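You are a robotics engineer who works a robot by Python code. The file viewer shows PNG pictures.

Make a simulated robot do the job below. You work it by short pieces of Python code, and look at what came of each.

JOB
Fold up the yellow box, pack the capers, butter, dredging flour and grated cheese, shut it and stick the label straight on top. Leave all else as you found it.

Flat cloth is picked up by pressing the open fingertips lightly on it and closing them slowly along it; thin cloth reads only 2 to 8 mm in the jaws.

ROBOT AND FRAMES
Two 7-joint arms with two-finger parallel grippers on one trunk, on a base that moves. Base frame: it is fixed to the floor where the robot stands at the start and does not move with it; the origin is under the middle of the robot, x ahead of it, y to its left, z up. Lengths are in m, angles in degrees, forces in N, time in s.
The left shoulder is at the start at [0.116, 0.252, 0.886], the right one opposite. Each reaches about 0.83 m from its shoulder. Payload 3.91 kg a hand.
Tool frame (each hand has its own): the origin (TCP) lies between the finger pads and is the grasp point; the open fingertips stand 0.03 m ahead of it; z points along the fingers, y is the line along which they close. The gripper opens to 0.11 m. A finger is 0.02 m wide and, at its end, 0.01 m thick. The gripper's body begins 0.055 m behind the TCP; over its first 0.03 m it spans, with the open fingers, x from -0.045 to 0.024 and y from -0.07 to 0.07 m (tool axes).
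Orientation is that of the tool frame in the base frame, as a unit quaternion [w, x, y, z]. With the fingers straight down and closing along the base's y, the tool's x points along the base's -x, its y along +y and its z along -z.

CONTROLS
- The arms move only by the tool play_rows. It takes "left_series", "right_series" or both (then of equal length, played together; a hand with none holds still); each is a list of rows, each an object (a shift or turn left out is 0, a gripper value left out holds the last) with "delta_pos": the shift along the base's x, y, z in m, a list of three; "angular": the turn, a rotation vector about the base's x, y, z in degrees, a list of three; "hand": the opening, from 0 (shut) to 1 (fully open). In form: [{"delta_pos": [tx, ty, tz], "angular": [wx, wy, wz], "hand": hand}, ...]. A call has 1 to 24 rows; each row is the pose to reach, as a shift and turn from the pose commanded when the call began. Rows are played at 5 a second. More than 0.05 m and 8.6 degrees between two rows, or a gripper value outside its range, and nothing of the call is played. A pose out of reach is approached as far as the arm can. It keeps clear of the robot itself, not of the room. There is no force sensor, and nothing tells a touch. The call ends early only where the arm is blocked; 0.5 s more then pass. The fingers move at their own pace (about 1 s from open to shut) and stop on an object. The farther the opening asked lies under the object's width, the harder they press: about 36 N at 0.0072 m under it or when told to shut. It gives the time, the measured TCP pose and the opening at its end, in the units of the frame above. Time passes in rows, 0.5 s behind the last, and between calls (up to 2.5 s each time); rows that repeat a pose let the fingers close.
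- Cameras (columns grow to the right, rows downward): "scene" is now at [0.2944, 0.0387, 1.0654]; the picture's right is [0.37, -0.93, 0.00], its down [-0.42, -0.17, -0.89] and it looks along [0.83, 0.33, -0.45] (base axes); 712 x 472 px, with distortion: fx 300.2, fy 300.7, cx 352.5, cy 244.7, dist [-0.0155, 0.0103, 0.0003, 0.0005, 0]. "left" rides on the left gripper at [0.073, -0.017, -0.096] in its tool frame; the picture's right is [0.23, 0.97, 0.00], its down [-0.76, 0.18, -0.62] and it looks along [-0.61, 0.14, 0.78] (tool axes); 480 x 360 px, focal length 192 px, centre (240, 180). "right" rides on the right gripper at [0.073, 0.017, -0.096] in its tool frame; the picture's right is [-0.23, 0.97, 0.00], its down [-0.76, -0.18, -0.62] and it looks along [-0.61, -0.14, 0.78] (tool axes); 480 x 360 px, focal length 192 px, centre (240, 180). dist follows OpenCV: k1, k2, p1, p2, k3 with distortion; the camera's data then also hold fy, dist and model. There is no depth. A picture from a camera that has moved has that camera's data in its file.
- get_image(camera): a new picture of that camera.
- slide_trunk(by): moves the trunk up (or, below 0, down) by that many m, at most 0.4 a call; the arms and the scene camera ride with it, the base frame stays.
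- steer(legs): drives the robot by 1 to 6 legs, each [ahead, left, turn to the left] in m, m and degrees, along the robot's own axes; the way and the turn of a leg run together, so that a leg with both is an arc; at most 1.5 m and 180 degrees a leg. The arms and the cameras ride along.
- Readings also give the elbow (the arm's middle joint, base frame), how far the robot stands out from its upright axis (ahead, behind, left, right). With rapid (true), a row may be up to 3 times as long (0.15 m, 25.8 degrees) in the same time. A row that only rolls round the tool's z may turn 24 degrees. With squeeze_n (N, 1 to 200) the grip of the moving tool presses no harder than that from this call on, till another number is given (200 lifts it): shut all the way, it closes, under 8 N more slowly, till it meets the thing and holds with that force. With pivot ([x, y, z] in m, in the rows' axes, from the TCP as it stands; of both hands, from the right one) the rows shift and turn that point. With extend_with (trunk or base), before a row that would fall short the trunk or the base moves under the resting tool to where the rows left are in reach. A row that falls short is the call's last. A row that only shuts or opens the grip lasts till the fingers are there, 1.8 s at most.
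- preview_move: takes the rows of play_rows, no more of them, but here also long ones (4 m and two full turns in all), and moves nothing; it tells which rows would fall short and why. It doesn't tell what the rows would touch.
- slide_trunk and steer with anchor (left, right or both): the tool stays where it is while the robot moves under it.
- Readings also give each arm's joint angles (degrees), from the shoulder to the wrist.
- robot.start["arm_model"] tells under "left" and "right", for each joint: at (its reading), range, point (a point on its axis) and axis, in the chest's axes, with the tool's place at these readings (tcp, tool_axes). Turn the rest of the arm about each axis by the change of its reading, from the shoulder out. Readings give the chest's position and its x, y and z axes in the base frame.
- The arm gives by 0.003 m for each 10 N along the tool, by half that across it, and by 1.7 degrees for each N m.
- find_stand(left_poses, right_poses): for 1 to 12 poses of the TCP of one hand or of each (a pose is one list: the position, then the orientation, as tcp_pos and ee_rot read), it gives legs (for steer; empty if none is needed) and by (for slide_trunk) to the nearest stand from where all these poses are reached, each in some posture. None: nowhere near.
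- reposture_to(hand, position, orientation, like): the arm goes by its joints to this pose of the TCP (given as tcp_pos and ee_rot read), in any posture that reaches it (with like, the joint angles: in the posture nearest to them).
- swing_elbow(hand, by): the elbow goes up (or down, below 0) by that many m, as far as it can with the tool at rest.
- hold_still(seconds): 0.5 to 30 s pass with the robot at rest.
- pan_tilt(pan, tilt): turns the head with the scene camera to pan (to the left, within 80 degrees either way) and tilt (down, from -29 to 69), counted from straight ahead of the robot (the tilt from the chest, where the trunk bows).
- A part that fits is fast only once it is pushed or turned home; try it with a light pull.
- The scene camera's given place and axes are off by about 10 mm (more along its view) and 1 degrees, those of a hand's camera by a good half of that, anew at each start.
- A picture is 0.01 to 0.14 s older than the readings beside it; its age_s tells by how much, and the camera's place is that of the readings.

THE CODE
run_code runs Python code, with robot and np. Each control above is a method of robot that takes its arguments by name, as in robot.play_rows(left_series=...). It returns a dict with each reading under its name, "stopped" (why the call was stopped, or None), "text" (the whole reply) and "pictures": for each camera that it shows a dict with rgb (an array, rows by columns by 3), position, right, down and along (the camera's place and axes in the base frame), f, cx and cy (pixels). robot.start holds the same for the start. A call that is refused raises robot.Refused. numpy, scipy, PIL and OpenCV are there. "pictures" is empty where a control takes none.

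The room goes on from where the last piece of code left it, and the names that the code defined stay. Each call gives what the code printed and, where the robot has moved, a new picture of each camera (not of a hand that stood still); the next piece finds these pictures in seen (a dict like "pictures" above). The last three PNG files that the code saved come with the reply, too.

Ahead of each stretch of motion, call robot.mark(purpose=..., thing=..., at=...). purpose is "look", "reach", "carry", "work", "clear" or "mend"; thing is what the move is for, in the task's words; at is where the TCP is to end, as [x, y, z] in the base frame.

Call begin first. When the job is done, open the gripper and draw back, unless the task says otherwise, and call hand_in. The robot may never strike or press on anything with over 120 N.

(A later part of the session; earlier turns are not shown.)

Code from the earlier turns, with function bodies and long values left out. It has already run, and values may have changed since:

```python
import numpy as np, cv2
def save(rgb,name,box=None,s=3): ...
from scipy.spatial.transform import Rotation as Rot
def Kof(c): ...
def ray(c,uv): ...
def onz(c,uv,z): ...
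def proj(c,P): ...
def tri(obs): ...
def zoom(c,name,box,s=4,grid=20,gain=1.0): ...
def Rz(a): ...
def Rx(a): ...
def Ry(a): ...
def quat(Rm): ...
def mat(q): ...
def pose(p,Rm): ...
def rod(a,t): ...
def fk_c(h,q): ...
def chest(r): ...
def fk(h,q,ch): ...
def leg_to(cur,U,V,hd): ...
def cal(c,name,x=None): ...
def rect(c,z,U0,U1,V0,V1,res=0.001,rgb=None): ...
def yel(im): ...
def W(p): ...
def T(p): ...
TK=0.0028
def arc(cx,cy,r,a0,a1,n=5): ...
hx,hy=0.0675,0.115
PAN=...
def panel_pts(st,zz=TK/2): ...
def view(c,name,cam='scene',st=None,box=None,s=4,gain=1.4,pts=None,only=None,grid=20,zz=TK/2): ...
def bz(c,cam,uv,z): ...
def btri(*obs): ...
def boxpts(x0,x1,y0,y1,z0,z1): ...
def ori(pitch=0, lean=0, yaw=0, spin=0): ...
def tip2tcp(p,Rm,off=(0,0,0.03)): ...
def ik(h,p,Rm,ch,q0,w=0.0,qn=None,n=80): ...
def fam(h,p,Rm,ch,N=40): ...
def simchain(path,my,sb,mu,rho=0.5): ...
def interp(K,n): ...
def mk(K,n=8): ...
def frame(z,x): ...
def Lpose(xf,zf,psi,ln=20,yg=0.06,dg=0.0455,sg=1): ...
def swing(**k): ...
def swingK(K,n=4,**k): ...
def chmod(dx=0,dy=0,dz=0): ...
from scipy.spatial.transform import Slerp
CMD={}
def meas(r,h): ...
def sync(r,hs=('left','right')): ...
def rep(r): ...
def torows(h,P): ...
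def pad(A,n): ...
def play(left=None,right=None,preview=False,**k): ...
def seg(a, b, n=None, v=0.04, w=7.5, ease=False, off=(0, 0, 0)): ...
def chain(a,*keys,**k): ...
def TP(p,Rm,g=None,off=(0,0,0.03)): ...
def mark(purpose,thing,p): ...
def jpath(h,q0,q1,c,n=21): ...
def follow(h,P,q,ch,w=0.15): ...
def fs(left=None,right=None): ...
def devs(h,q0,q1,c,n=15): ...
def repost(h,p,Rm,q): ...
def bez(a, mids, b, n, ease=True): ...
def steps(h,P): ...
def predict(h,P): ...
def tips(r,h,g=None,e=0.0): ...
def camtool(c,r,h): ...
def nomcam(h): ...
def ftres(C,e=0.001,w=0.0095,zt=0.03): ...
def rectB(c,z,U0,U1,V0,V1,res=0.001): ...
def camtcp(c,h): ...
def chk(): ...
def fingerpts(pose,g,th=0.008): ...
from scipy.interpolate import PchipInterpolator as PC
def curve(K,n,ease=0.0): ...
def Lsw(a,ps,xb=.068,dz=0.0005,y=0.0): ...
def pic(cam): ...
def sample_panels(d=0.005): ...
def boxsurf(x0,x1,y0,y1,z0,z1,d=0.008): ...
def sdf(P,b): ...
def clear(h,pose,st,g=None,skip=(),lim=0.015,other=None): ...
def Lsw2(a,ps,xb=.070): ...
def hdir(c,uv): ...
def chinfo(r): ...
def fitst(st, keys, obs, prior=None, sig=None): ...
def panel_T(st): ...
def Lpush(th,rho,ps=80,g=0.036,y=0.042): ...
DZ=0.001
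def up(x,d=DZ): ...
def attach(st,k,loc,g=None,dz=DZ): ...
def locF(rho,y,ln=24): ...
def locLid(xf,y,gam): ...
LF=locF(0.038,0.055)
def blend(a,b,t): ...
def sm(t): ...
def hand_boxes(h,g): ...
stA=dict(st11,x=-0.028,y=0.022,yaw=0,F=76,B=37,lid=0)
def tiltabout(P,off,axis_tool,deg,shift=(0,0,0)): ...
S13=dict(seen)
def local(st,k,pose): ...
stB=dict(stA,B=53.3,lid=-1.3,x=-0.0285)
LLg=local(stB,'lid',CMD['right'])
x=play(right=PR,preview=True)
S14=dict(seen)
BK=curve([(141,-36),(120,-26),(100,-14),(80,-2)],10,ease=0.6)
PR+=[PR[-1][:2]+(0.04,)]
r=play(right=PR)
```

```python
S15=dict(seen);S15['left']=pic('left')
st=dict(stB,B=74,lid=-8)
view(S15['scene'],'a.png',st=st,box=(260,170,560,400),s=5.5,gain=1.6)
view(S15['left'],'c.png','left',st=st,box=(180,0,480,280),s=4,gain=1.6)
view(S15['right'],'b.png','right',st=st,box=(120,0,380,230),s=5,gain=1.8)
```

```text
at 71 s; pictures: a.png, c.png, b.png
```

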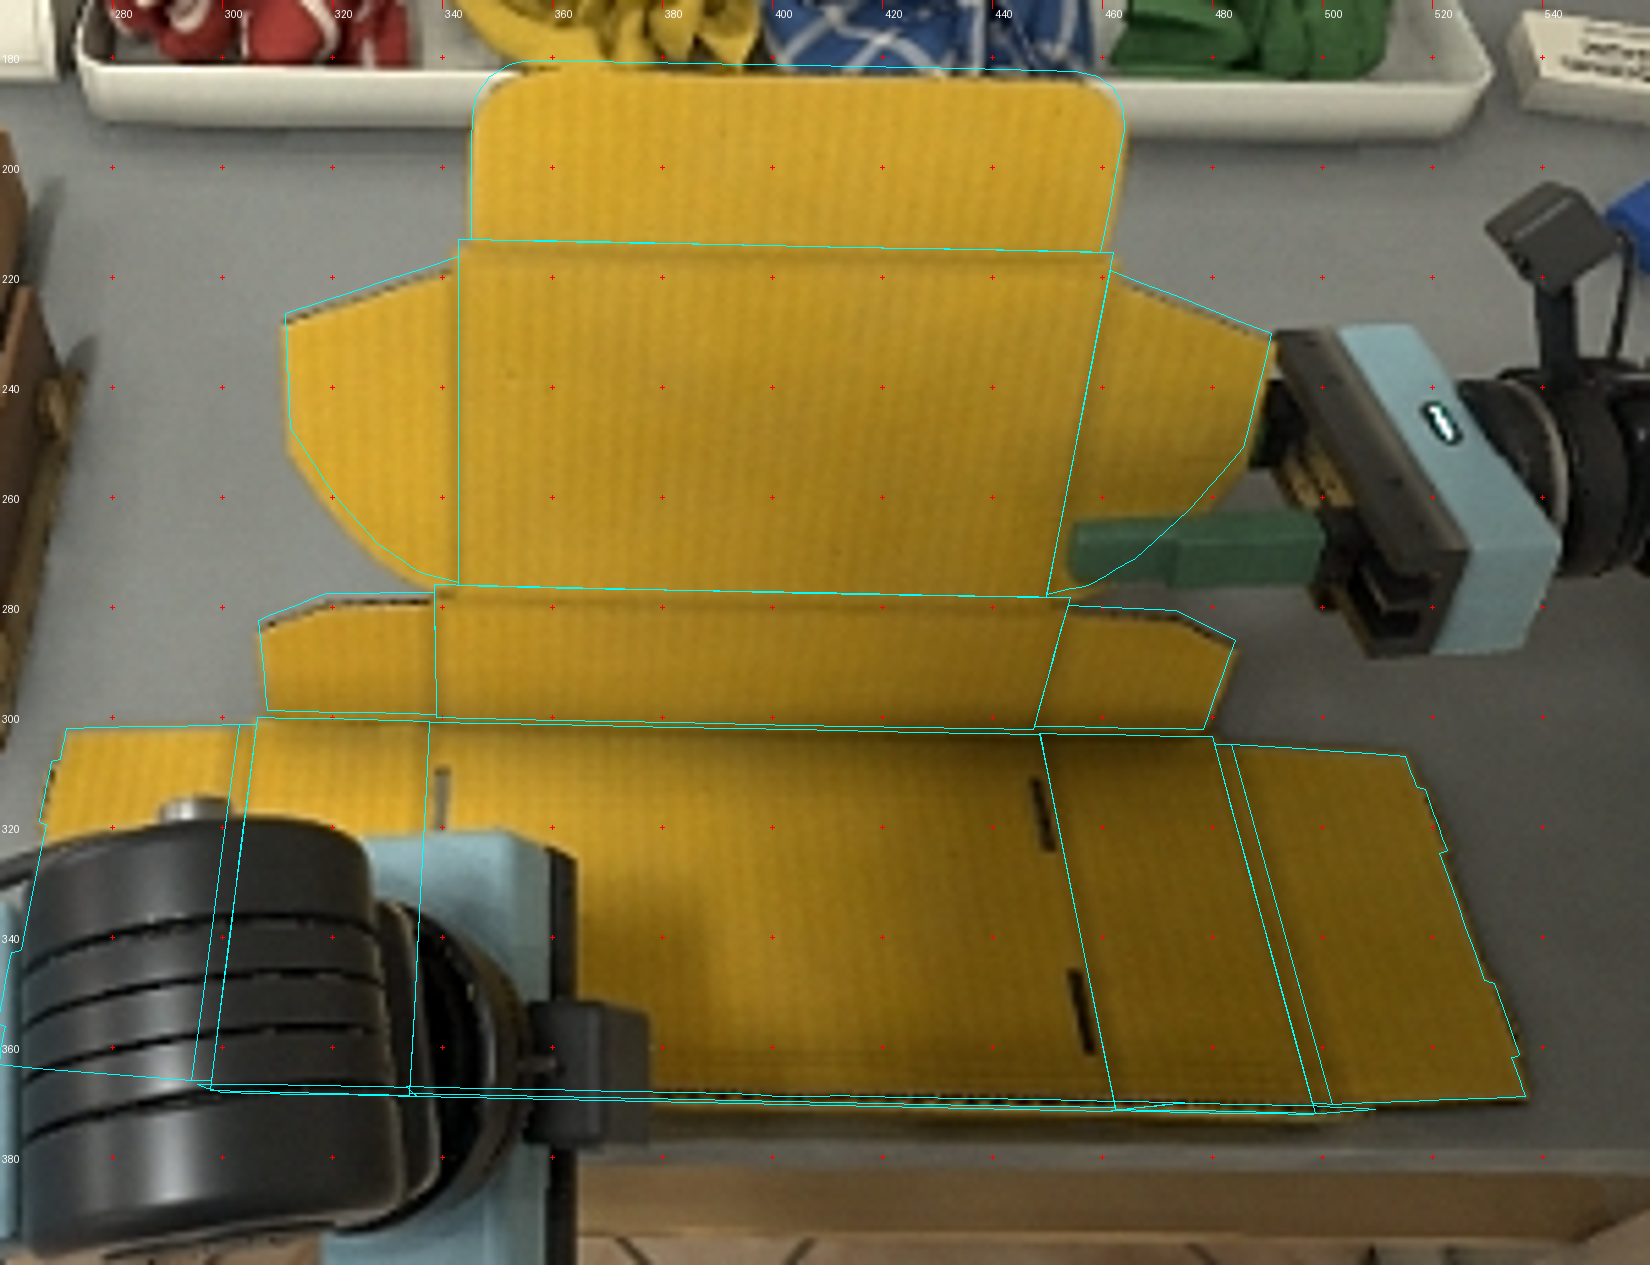

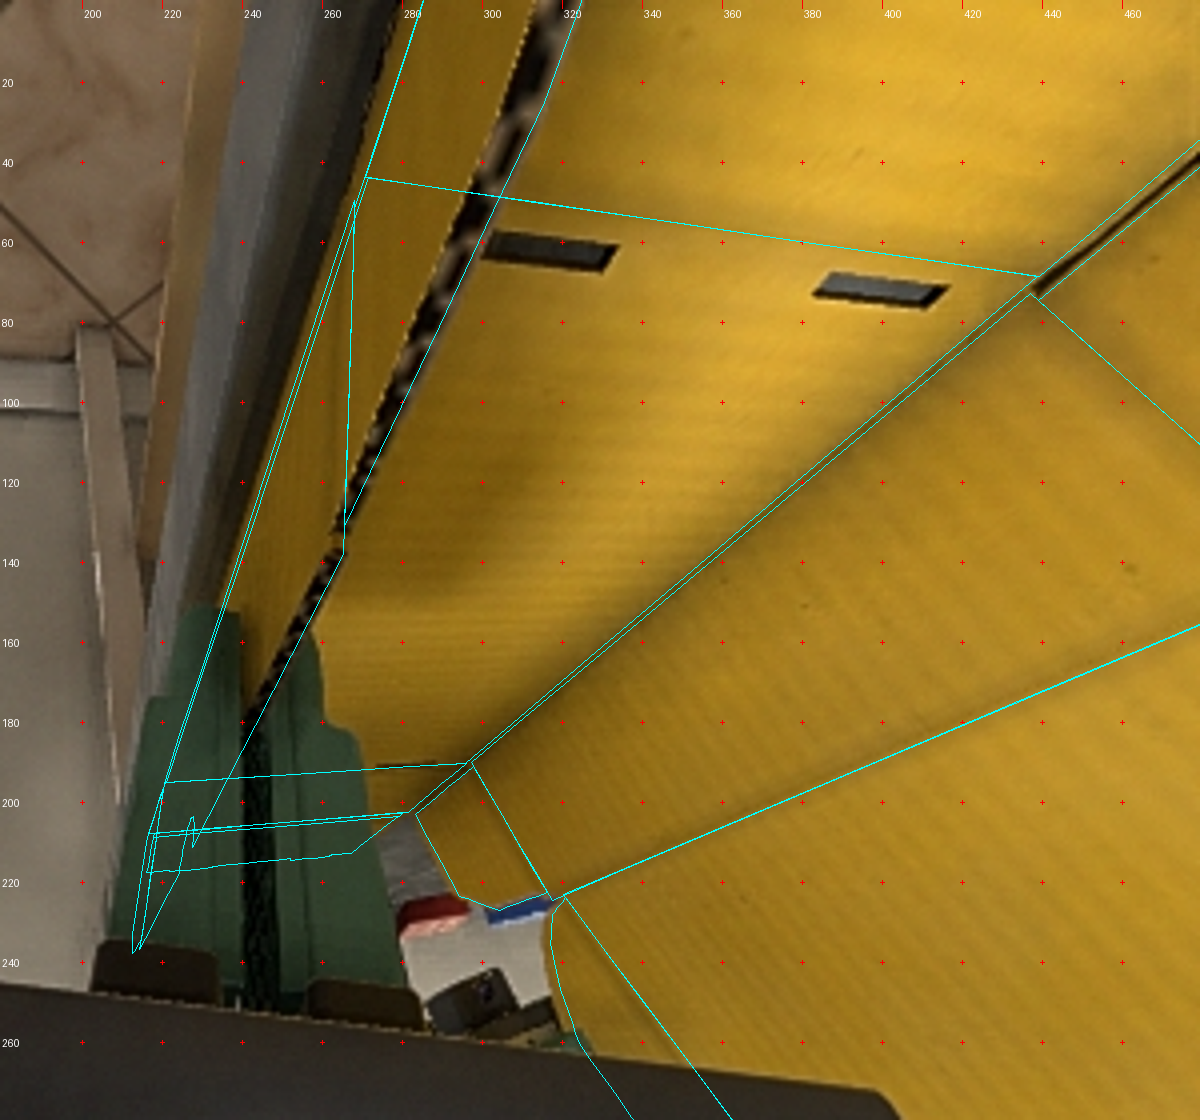

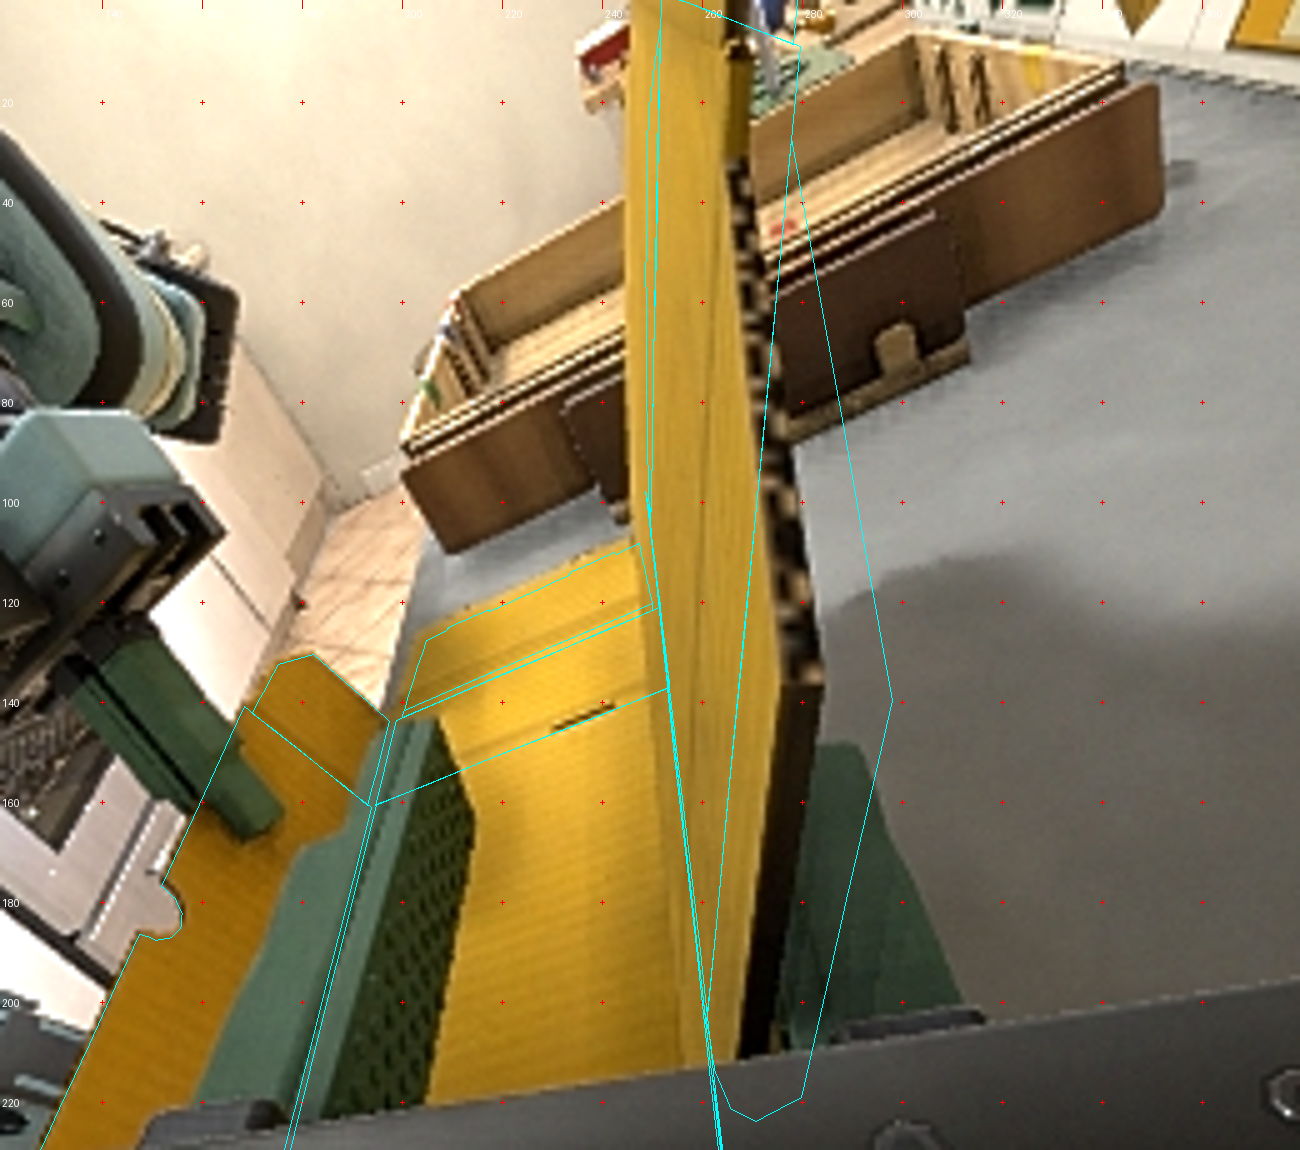

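```python
def touch(st,k,xy,Rm,g=0.003,side=-1,extra=0.0):
    # shut fingertips against the face of a panel (side -1: outer face)
    Rp,tp=panel_T(st)[k];m=Rp[:,2]*side;c=Rp@np.array([xy[0],xy[1],0 if side<0 else TK])+tp+[0,0,DZ]
    ml=Rm.T@m;sup=abs(ml[0])*.0095+abs(ml[1])*(g/2+.0085)+abs(ml[2])*.005
    return TP(c+m*(sup-extra),Rm,g,off=(0,0,0.025))
def spl(P,n,ease=0.3):
    # smooth path through poses, spaced by way and turn
    R0=P[0][1];X=np.array([np.r_[x[0],Rot.from_matrix(x[1]@R0.T).as_rotvec(),x[2]] for x in P])
    d=np.maximum(np.maximum(np.linalg.norm(np.diff(X[:,:3],axis=0),axis=1),0.15*np.linalg.norm(np.diff(X[:,3:6],axis=0),axis=1)),1e-4)
    s=np.r_[0,np.cumsum(d)];s/=s[-1];t=np.linspace(0,1,n+1)[1:];t=(1-ease)*t+ease*t*t*(3-2*t)
    return [(y[:3],Rot.from_rotvec(y[3:6]).as_matrix()@R0,float(y[6])) for y in PC(s,X)(t)]
stC=dict(stB,B=73,lid=-7)
Re=ori(0,-52,0,90);Re2=ori(12,-45,0,90)
c0=CMD['right']+(0.04,)
tip0=c0[0]+c0[1]@[0,0,.03]
K1=[c0,TP(tip0+[0.003,-0.04,0],Rx(-5)@c0[1],0.04),TP(tip0+[0.006,-0.088,-0.012],Rx(-17)@c0[1],0.03),TP((0.078,-0.168,0.065),ori(0,-58,0,86),0.012),TP((0.072,-0.145,0.028),Re,0.003)]
EA=[5,30,60,90,115,135,150]
K2=[touch(dict(stC,eBR=e),'eBR',(hx+0.022,-0.1124-0.042),Slerp([0,150],Rot.from_matrix([Re,Re2]))(e).as_matrix()) for e in EA]
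PR=spl(K1+K2,24)
for x in spl(K1,10): print(x[0].round(3),clear('right',x,stC))
for e,x in zip(EA,K2): print(e,(x[0]+x[1]@[0,0,.03]).round(3),clear('right',x,dict(stC,eBR=e),other=CMD['left']+(.003,)))
print(steps('right',PR));predict('right',PR);x=play(right=PR,preview=True)
```

```text
[ 0.064 -0.113  0.125] lid:f+tip:-1 dR:f+:-4
[ 0.066 -0.129  0.126] dR:f+:-3
[ 0.067 -0.149  0.125] dR:f+tip:-1
[ 0.068 -0.172  0.123] dR:f+tip:2
[ 0.07  -0.186  0.119] 
[ 0.074 -0.191  0.105] 
[ 0.078 -0.193  0.086] 
[ 0.078 -0.191  0.071] eBR:f-tip:15
[ 0.075 -0.181  0.058] eBR:f-tip:7
[ 0.072 -0.169  0.046] eBR:f-:2
5 [ 0.057 -0.13   0.018] eBR:f-:-8 oR:f-tip:10 table:f-tip:11
30 [ 0.04  -0.131  0.024] eBR:f-:-1 oR:f-tip:13
60 [ 0.019 -0.122  0.03 ] eBR:f-tip:1
90 [ 0.006 -0.1    0.034] eBR:f-tip:0
115 [ 0.004 -0.082  0.034] eBR:f+tip:1
135 [ 0.008 -0.068  0.033] eBR:f+tip:1
150 [ 0.014 -0.058  0.031] eBR:f+tip:0
(np.float64(0.016), np.float64(7.4))
right err 0.0 margin [97. 74. 71. 36. 76. 44. 71.] step 6.0 end [ 67.  59. -76. 107. -88.  34. -53.] elbow end [-0.24 -0.42  0.28] y range -0.43 -0.39
every row is in reach
at 71 s; pictures: scene
```

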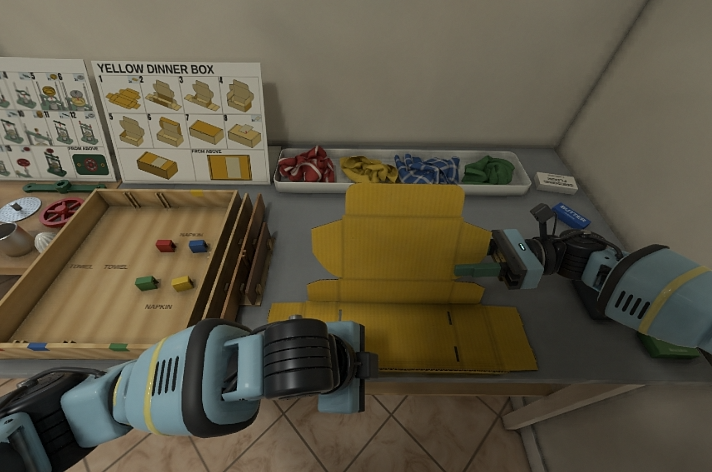

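```python
K1[3]=TP((0.084,-0.168,0.065),ori(0,-58,0,86),0.012);K1[4]=TP((0.078,-0.146,0.028),Re,0.003)
PR=spl(K1+K2,24);print(steps('right',PR))
mark('work','yellow box: fold the back right ear',PR[-1][0]);r=play(right=PR)
```

```text
(np.float64(0.017), np.float64(7.6))
t 76.3 stopped None
  left tcp [-0.1129  0.0884  0.069 ] tip [-0.1061  0.0763  0.0424] err mm [-0.2 -0.8  1.4] deg [-0.1 -0.1  0.4] gap 0.0024 
     q [57.1, 22.9, -72.2, 123.8, 35.4, -82.8, -10.0] elbow [-0.21  0.46  0.16]
  right tcp [ 0.0093 -0.0783  0.0517] tip [ 0.0156 -0.0574  0.0311] err mm [ 1.5  0.5 -0.3] deg [ 0.2 -0.2 -0. ] gap 0.0029 
     q [83.1, 59.7, -97.1, 107.2, -79.9, 25.1, -55.0] elbow [-0.21 -0.42  0.32]
at 76 s; pictures: scene, right
```

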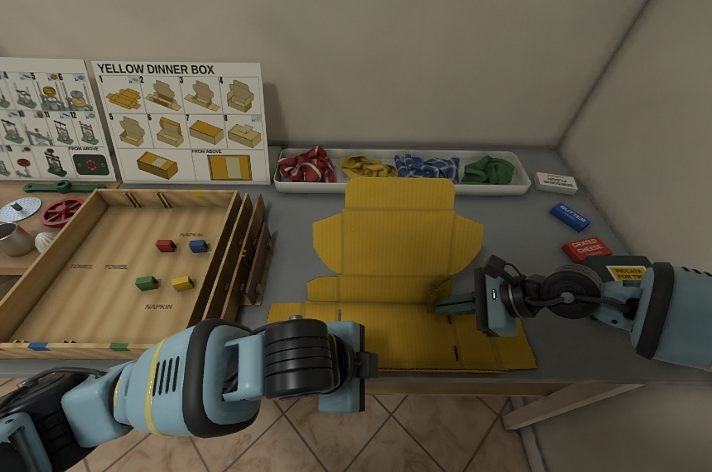

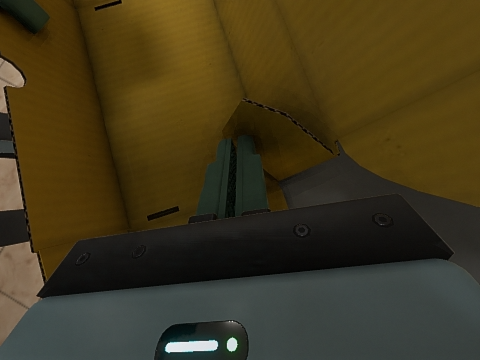

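```python
S16=dict(seen);S16['left']=pic('left')
st=dict(stC,B=62,lid=-5,eBR=135)
view(S16['left'],'c.png','left',st=st,box=(220,120,400,280),s=7,gain=1.8)
view(S16['right'],'b.png','right',st=st,box=(130,40,400,230),s=6,gain=2.2)
```

```text
at 76 s; pictures: c.png, b.png
```

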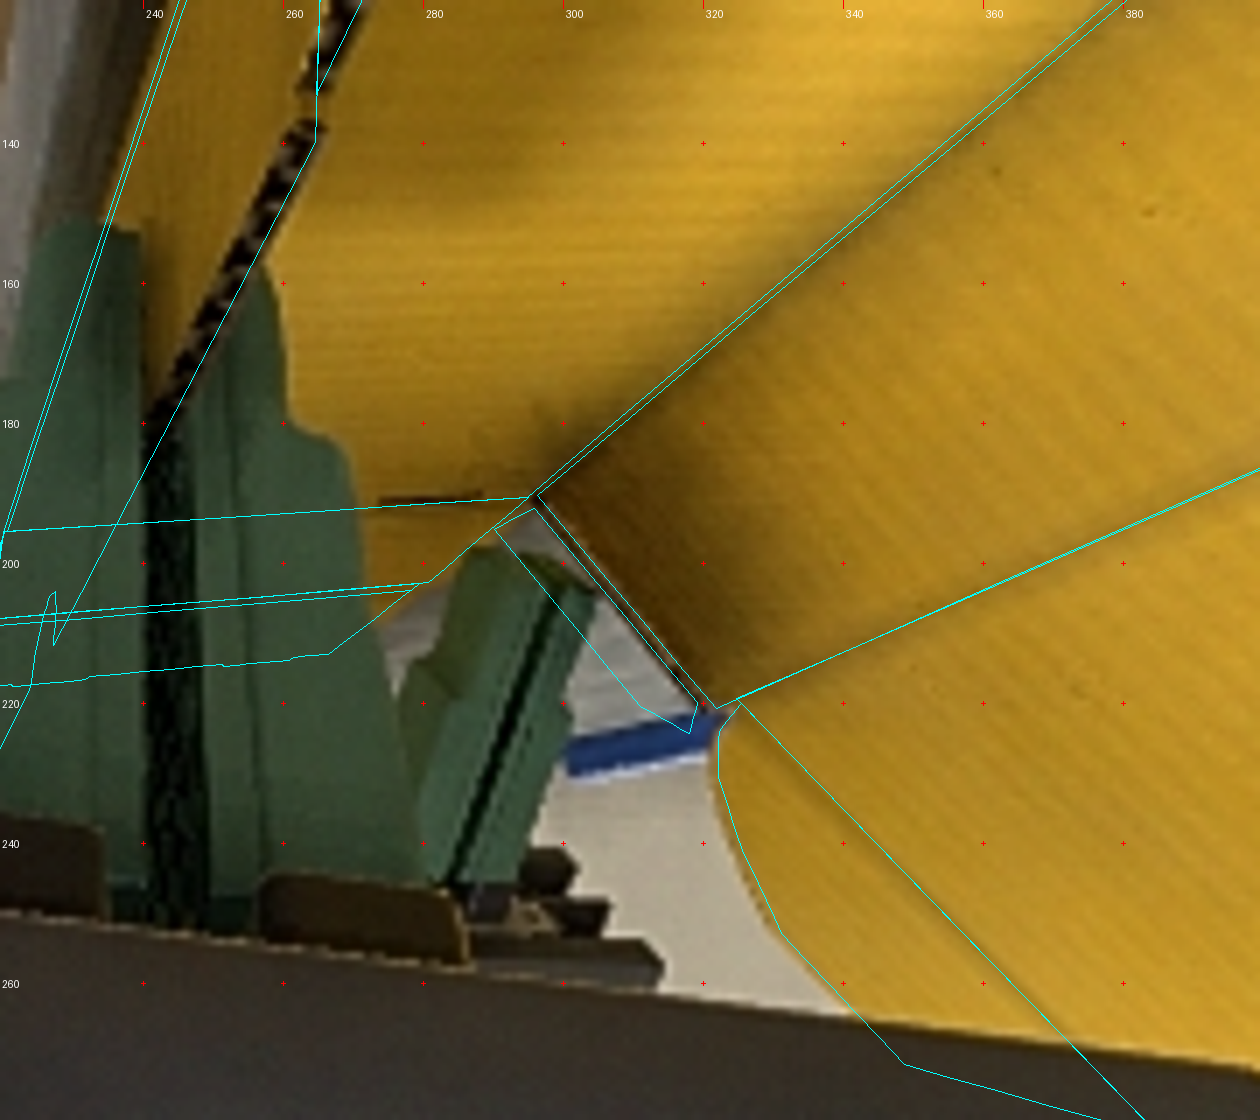

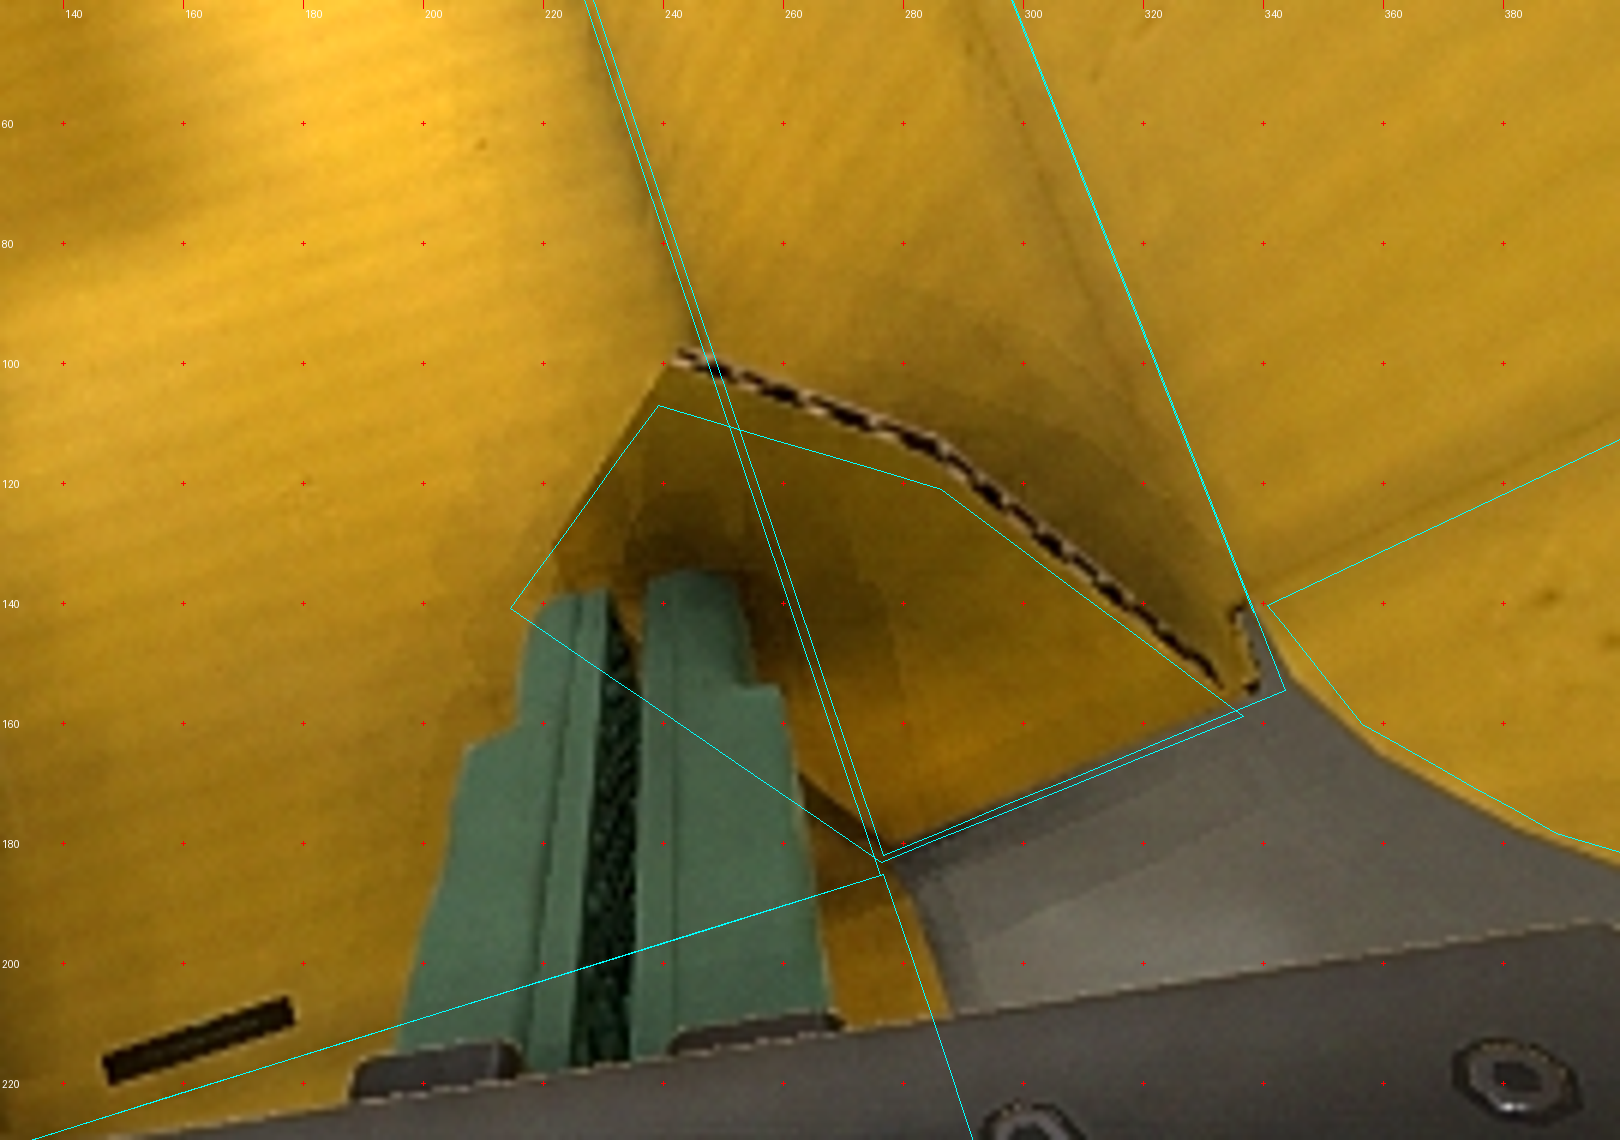

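```python
Re3=ori(0,-44,0,90)
c0=CMD['right']+(0.003,)
K1=[c0,touch(dict(stC,eBR=115),'eBR',(hx+0.022,-0.1544),Re2),touch(dict(stC,eBR=80),'eBR',(hx+0.022,-0.1544),Re2),TP((-0.025,-0.145,0.03),Re3,.003),TP((-0.075,-0.168,0.026),Re3,.003),TP((-0.112,-0.170,0.025),Re3,.003),TP((-0.132,-0.148,0.024),Re3,.003)]
EA=[8,30,60,90,115,130,142]
K2=[touch(dict(stC,eFR=e),'eFR',(-hx-0.024,-0.1124-0.042),Re3) for e in EA]
for x in spl(K1,12)[4:]: print(x[0].round(3),clear('right',x,dict(stC,eBR=80)))
for e,x in zip(EA,K2): print(e,(x[0]+x[1]@[0,0,.03]).round(3),clear('right',x,dict(stC,eFR=e,eBR=80),other=CMD['left']+(.003,)))
PR=spl(K1+K2,24);print(steps('right',PR));predict('right',PR);x=play(right=PR,preview=True)
```

```text
[-0.017 -0.16   0.052] 
[-0.034 -0.172  0.051] 
[-0.053 -0.183  0.049] 
[-0.073 -0.189  0.048] 
[-0.093 -0.19   0.047] eFR:f-tip:7
[-0.111 -0.191  0.047] eFR:f+tip:8
[-0.123 -0.183  0.046] eFR:f+tip:6
[-0.132 -0.169  0.046] eFR:f+:6
8 [-0.111 -0.131  0.021] eFR:f+:-7 oR:f+tip:12 table:f-tip:14
30 [-0.096 -0.132  0.025] eFR:f+:-1
60 [-0.075 -0.123  0.03 ] eFR:f+tip:0
90 [-0.061 -0.1    0.034] eFR:f+tip:-0
115 [-0.058 -0.084  0.034] eFR:f-tip:0
130 [-0.06  -0.073  0.034] eFR:f-tip:1
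142 [-0.064 -0.064  0.033] eFR:f-tip:-0
(np.float64(0.019), np.float64(5.3))
right err 0.0 margin [89. 66. 52. 24. 81. 67. 88.] step 7.0 end [ 61.  64. -71. 114. -83.  44. -57.] elbow end [-0.26 -0.44  0.28] y range -0.48 -0.43
every row is in reach
at 76 s; pictures: scene
```

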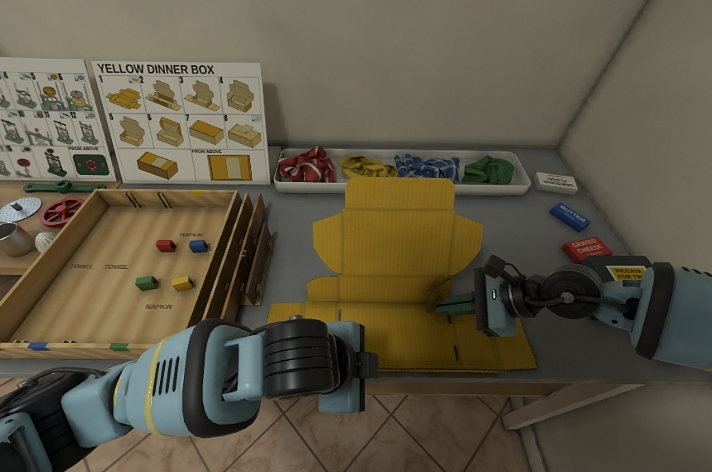

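```python
Re4=ori(0,-27,0,90)
K1=[c0,touch(dict(stC,eBR=115),'eBR',(hx+0.022,-0.1544),Re2),touch(dict(stC,eBR=80),'eBR',(hx+0.022,-0.1544),ori(8,-41,0,90)),TP((-0.025,-0.145,0.03),ori(4,-35,0,90),.003),TP((-0.075,-0.170,0.026),Re4,.003),TP((-0.114,-0.172,0.025),Re4,.003),TP((-0.136,-0.148,0.024),Re4,.003)]
K2=[touch(dict(stC,eFR=e),'eFR',(-hx-0.024,-0.1124-0.042),ori(0,-np.interp(e,[0,90],[27,38]),0,90)) for e in EA]
for x in spl(K1,12)[7:]: print(x[0].round(3),clear('right',x,dict(stC,eBR=80)))
for e,x in zip(EA,K2): print(e,clear('right',x,dict(stC,eFR=e,eBR=80),other=CMD['left']+(.003,)))
PR=spl(K1+K2,24);print(steps('right',PR));predict('right',PR)
mark('work','yellow box: fold the front right ear',PR[-1][0]);r=play(right=PR)
```

```text
[-0.077 -0.184  0.053] 
[-0.098 -0.185  0.052] eFR:f-tip:8
[-0.115 -0.186  0.052] eFR:f+tip:8
[-0.127 -0.176  0.051] eFR:f+:8
[-0.136 -0.162  0.051] eFR:f+:9
8 eFR:f+:-9 oR:f+tip:13
30 eFR:f+:-3
60 eFR:f+tip:1
90 eFR:f+tip:-0
115 eFR:f-tip:1
130 eFR:f-tip:1
142 eFR:f-tip:0
(np.float64(0.019), np.float64(3.7))
right err 0.0 margin [ 89.  68.  52.  15.  63.  63. 108.] step 6.0 end [ 64.  63. -73. 117. -91.  48. -47.] elbow end [-0.25 -0.43  0.28] y range -0.47 -0.43
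t 81.6 stopped None
  left tcp [-0.113   0.0884  0.0691] tip [-0.1063  0.0761  0.0425] err mm [-0.3 -0.8  1.5] deg [-0.1 -0.1  0.1] gap 0.0024 
     q [57.2, 22.9, -72.1, 123.9, 35.6, -82.9, -10.2] elbow [-0.21  0.46  0.16]
  right tcp [-0.0639 -0.0804  0.0572] tip [-0.064  -0.0619  0.0336] err mm [0.1 2.5 1. ] deg [0.1 0.1 0.2] gap 0.0029 
     q [86.0, 62.9, -99.6, 116.8, -85.2, 37.9, -47.2] elbow [-0.22 -0.43  0.33]
at 82 s; pictures: scene, right
```

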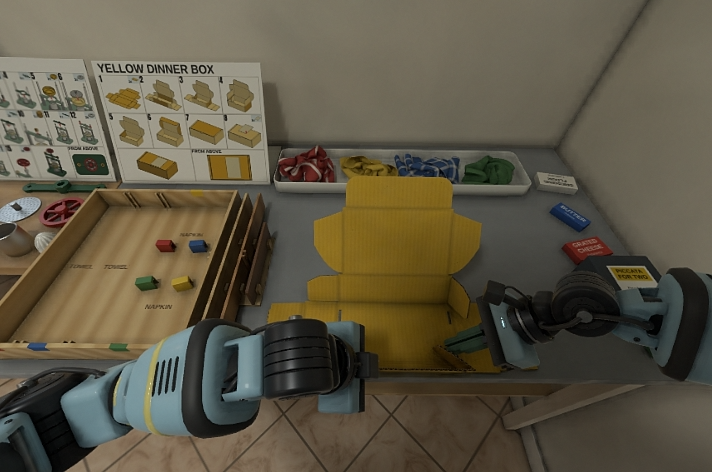

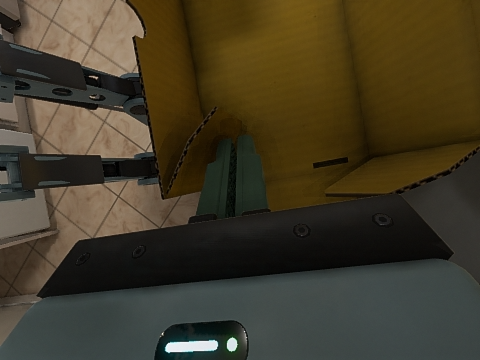

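```python
S17=dict(seen);S17['left']=pic('left')
st=dict(stC,B=62,lid=-5,eBR=70,eFR=143)
view(S17['left'],'c.png','left',st=st,box=(220,120,400,280),s=7,gain=1.8)
view(S17['right'],'b.png','right',st=st,box=(130,0,480,230),s=5,gain=2.2)
view(S17['scene'],'a.png',st=st,box=(290,170,560,400),s=5.5,gain=1.6)
```

```text
at 82 s; pictures: c.png, b.png, a.png
```

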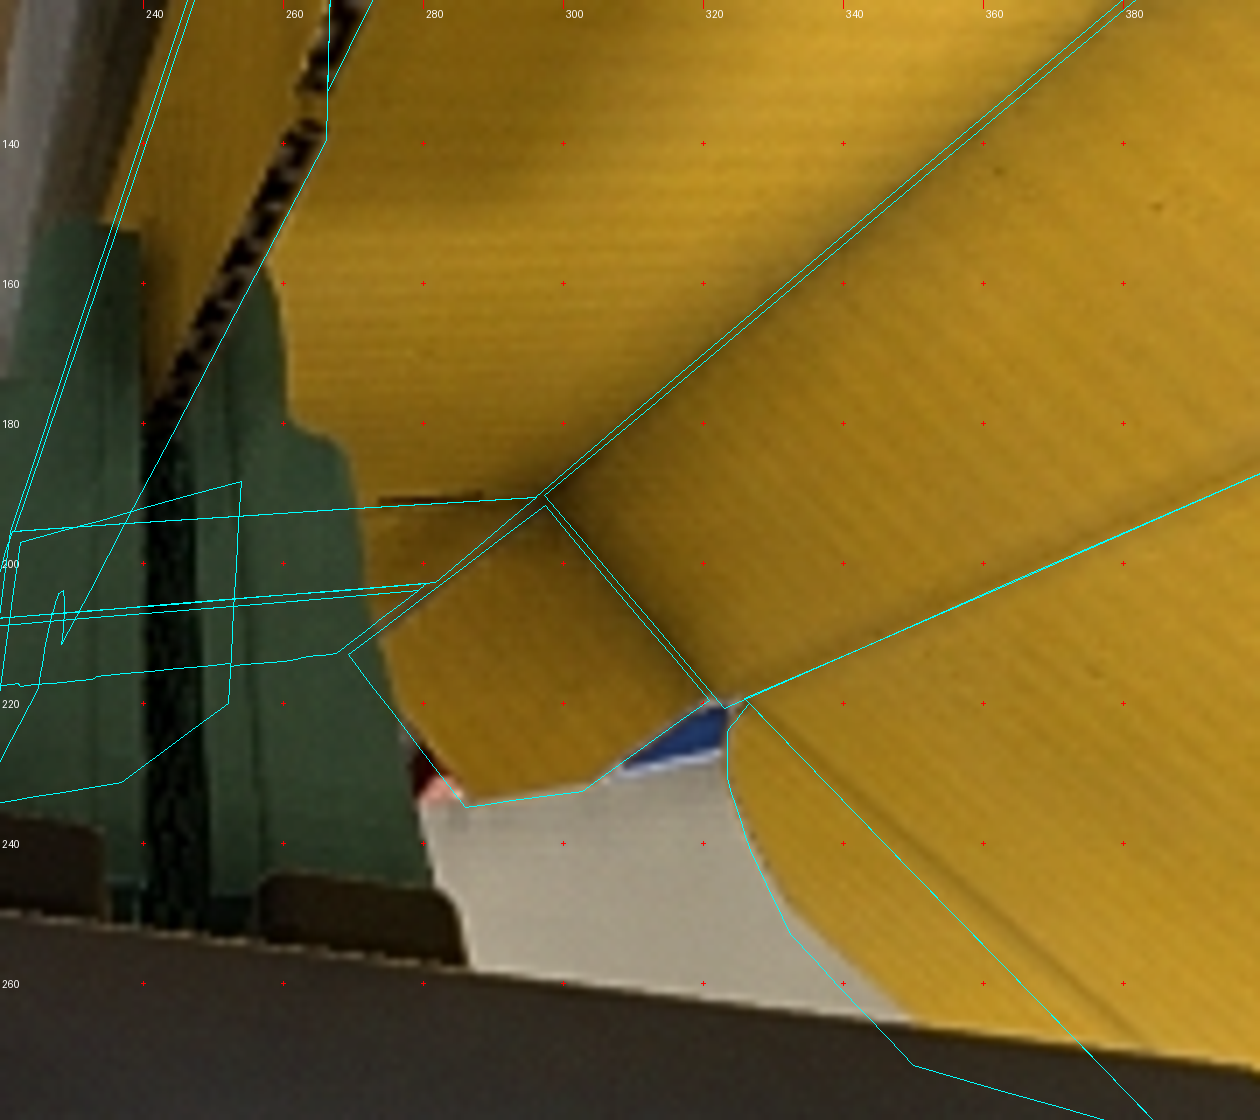

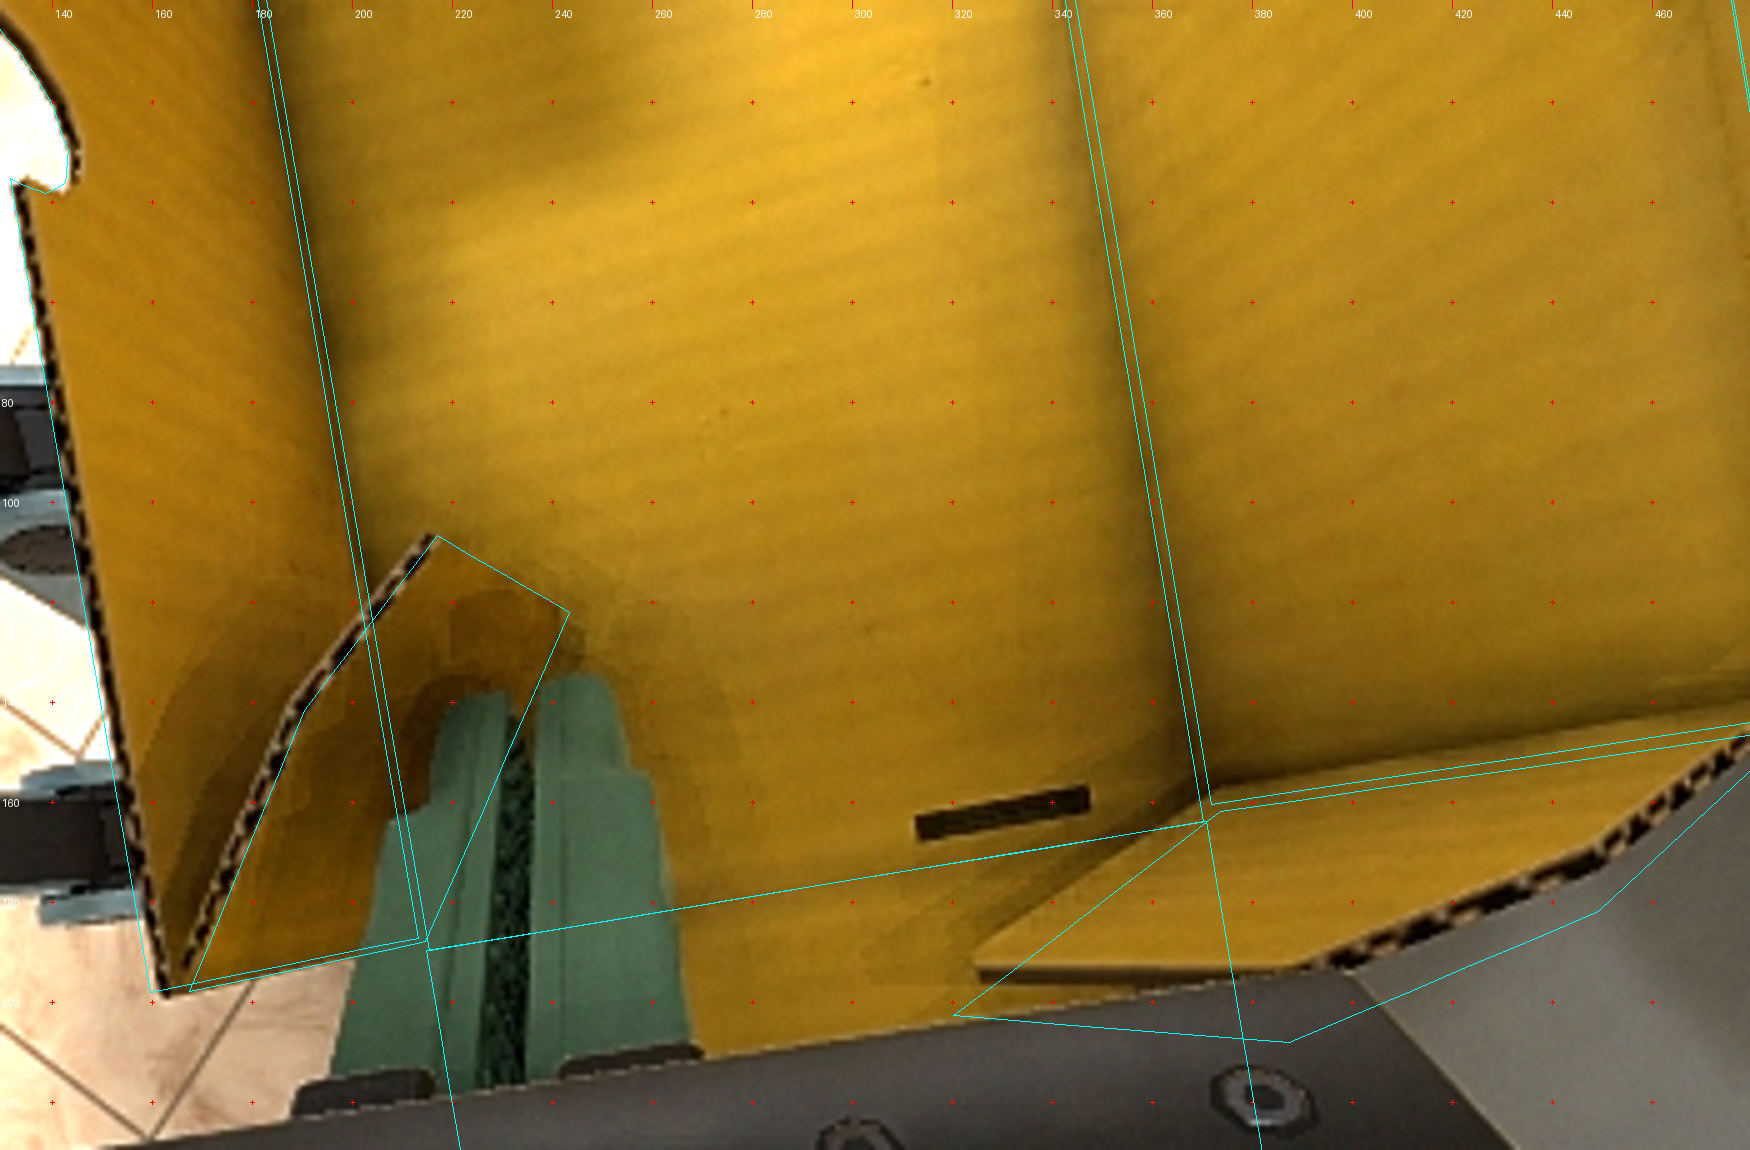

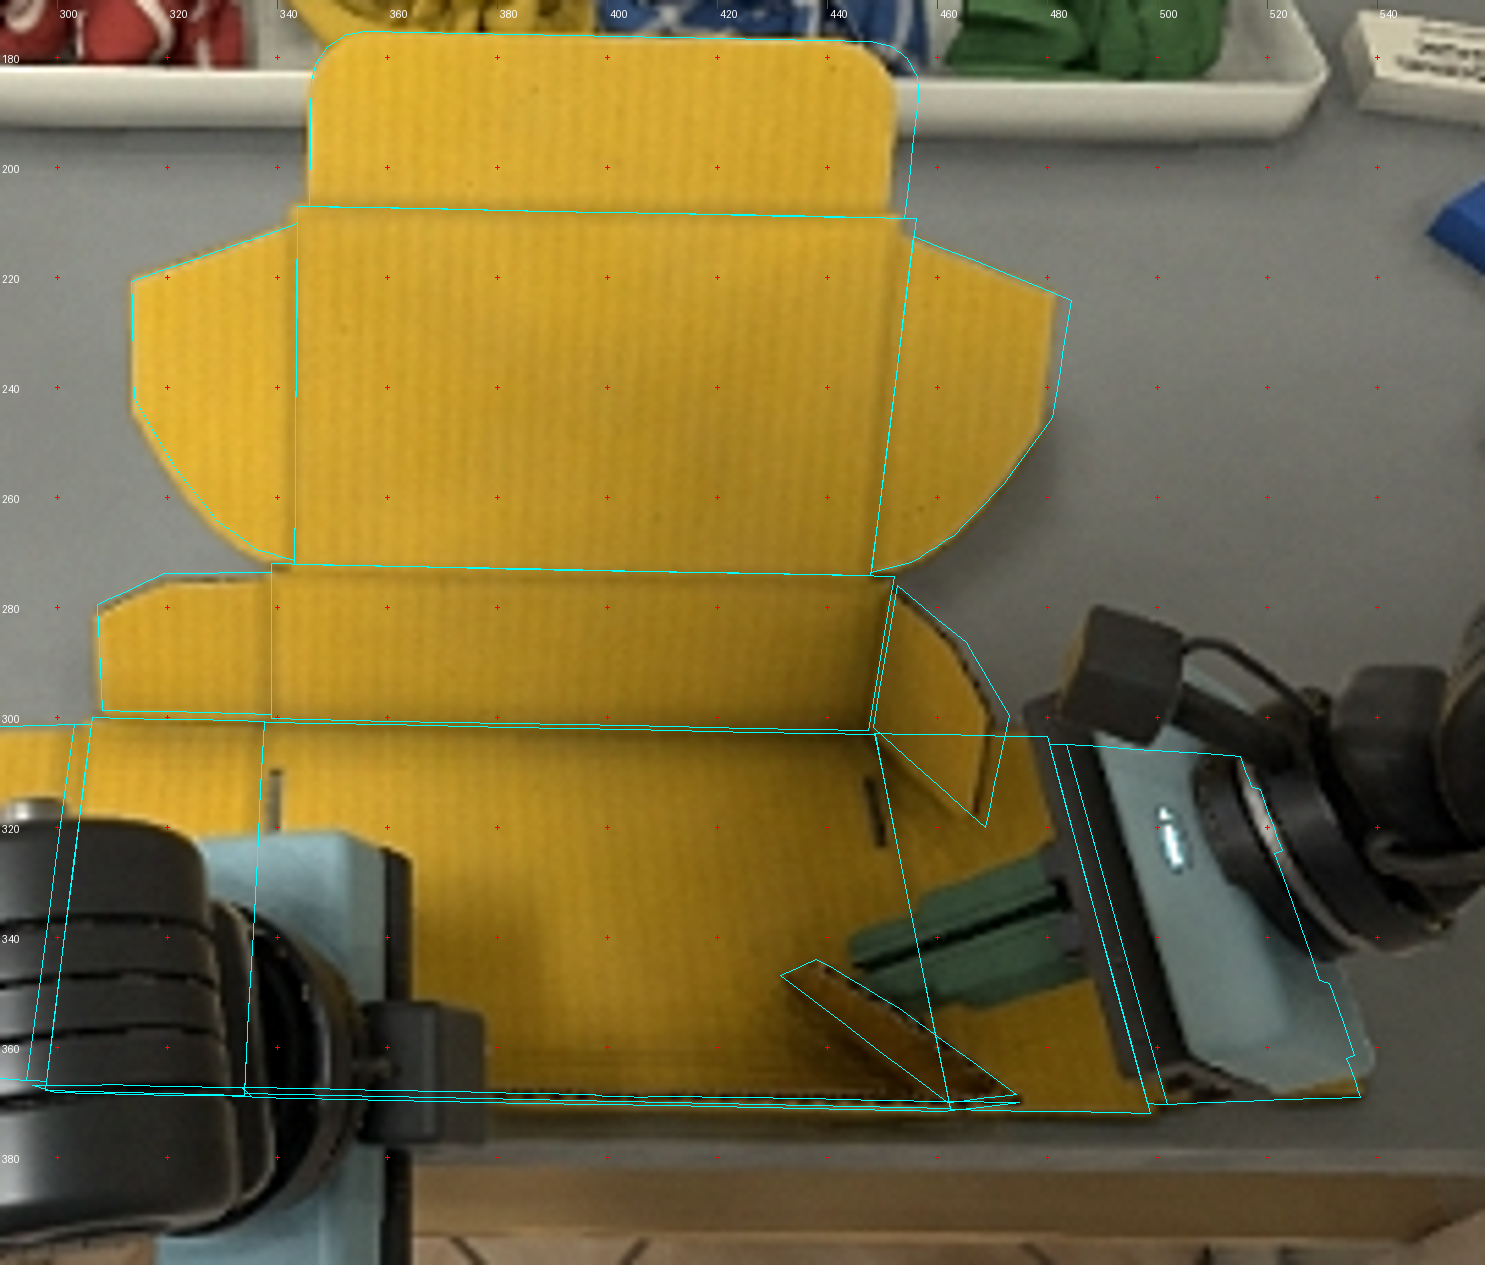

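```python
s,l,rr=S17['scene'],S17['left'],S17['right']
st17=fitst(dict(stC,B=61,lid=-6,eBR=74,eFR=143),['x','y','B','lid','eBR'],[(s,'scene','dL',(.237,.1605,TK),(313.5,220.5)),(s,'scene','dR',(.237,-.1605,TK),(481.3,223.5)),(s,'scene','eBL',(.115,.176,TK),(307,280.5)),(s,'scene','base',(.036,.1095,TK),(340,316)),(s,'scene','base',(.036,-.1095,TK),(448.7,317.3)),
(l,'left','eBR',(.115,-.176),(286,234)),(l,'left','eBR',(.1285,-.151),(303,232.5)),(rr,'right','eBR',(.0695,-.176),(324.5,194)),(rr,'right','eBR',(.1285,-.151),(450,170)),(rr,'right','base',(.036,-.1095,TK),(330,162.3))])
stD=dict(st17,x=-0.015,y=-0.06,F=78,eFR=78)
stE=dict(stD,B=88,eBR=90)
Rp_,tp_=panel_T(stE)['eBR'];ye=(Rp_@np.array([.1,-.15,TK/2])+tp_)[1]
Rg=ori(15)
gE=TP((stE['x']+hx-0.052,ye,TK+DZ),Rg,0.003,off=(0.0097,0,0.03))
LE=local(stE,'eBR',gE);print('tip on ear',LE[0]+LE[1]@[0,0,.03]);print(clear('right',gE,stE,other=attach(stE,'F',LF,.003),lim=.025))
g1=attach(stD,'eBR',LE,0.04);pre1=(g1[0]-0.066*g1[1][:,2],g1[1],0.04);print(g1[0],g1[1].round(2),clear('right',g1,stD,lim=.025),'|',clear('right',pre1,stD,lim=.025))
N=22
STS=[blend(dict(st17,eFR=78),stD,sm((i+1-6)/14)) for i in range(N)]
LF=local(dict(st17,F=76),'F',CMD['left'])
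PL=[attach(s_,'F',LF,None) for s_ in STS]
c0=CMD['right']+(0.003,);Rf=ori(0,-38,0,90)
K1=[c0,touch(dict(st17,eFR=110),'eFR',(-hx-0.028,-0.1544),Rf),touch(dict(st17,eFR=76),'eFR',(-hx-0.04,-0.1544),ori(0,-35,0,84)),TP((-0.06,-0.14,0.085),ori(0,-27,0,66),.012),TP((-0.01,-0.17,0.112),ori(-5,-15,0,35),.03),pre1]
PR=spl(K1,N)
for i in range(N):
    c=clear('right',PR[i],STS[i],other=PL[i])
    if c: print(i,c)
print(steps('right',PR),steps('left',PL));predict('right',PR+[g1,gE]);x=play(left=PL,right=PR,preview=True)
```

```text
{'x': -0.0275, 'y': 0.0242, 'B': 61.3, 'lid': -8.0, 'eBR': 73.7} [-0.7, -0.9, 0.4, -0.5, -0.9, -1.3, -1.5, -1.8, -0.9, -0.9, 2.0, 0.7, 1.7, -0.3, -5.0, 0.5, 1.1, 1.9, 0.9, -1.0]
tip on ear [ 0.0685 -0.1551  0.0014]
base:f-tip:1 F:cam:25 eFR:f-car:10 eBR:f-tip:0 oR:f-tip:1 table:f-tip:4
[ 0.0238 -0.1882  0.0534] [[-0.95 -0.25 -0.21]
 [-0.27  0.96  0.08]
 [ 0.18  0.13 -0.97]] base:f+tip:22 eBR:f-tip:18 oR:f-tip:16 dR:rail:20 table:f-tip:18 | eBR:f-tip:22
0 eFR:f-:-8
1 eFR:f+:-9
2 eFR:f+tip:-5
3 eFR:f+tip:1
4 eFR:f+tip:8
(np.float64(0.016), np.float64(6.5)) (np.float64(0.009), np.float64(0.2))
right err 0.0 margin [73. 74. 51. 22. 36. 28. 18.] step 41.0 end [  86.   59.  -96.  115. -128.   66. -112.] elbow end [-0.21 -0.42  0.32] y range -0.46 -0.39
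every row is in reach
at 82 s; pictures: scene
```

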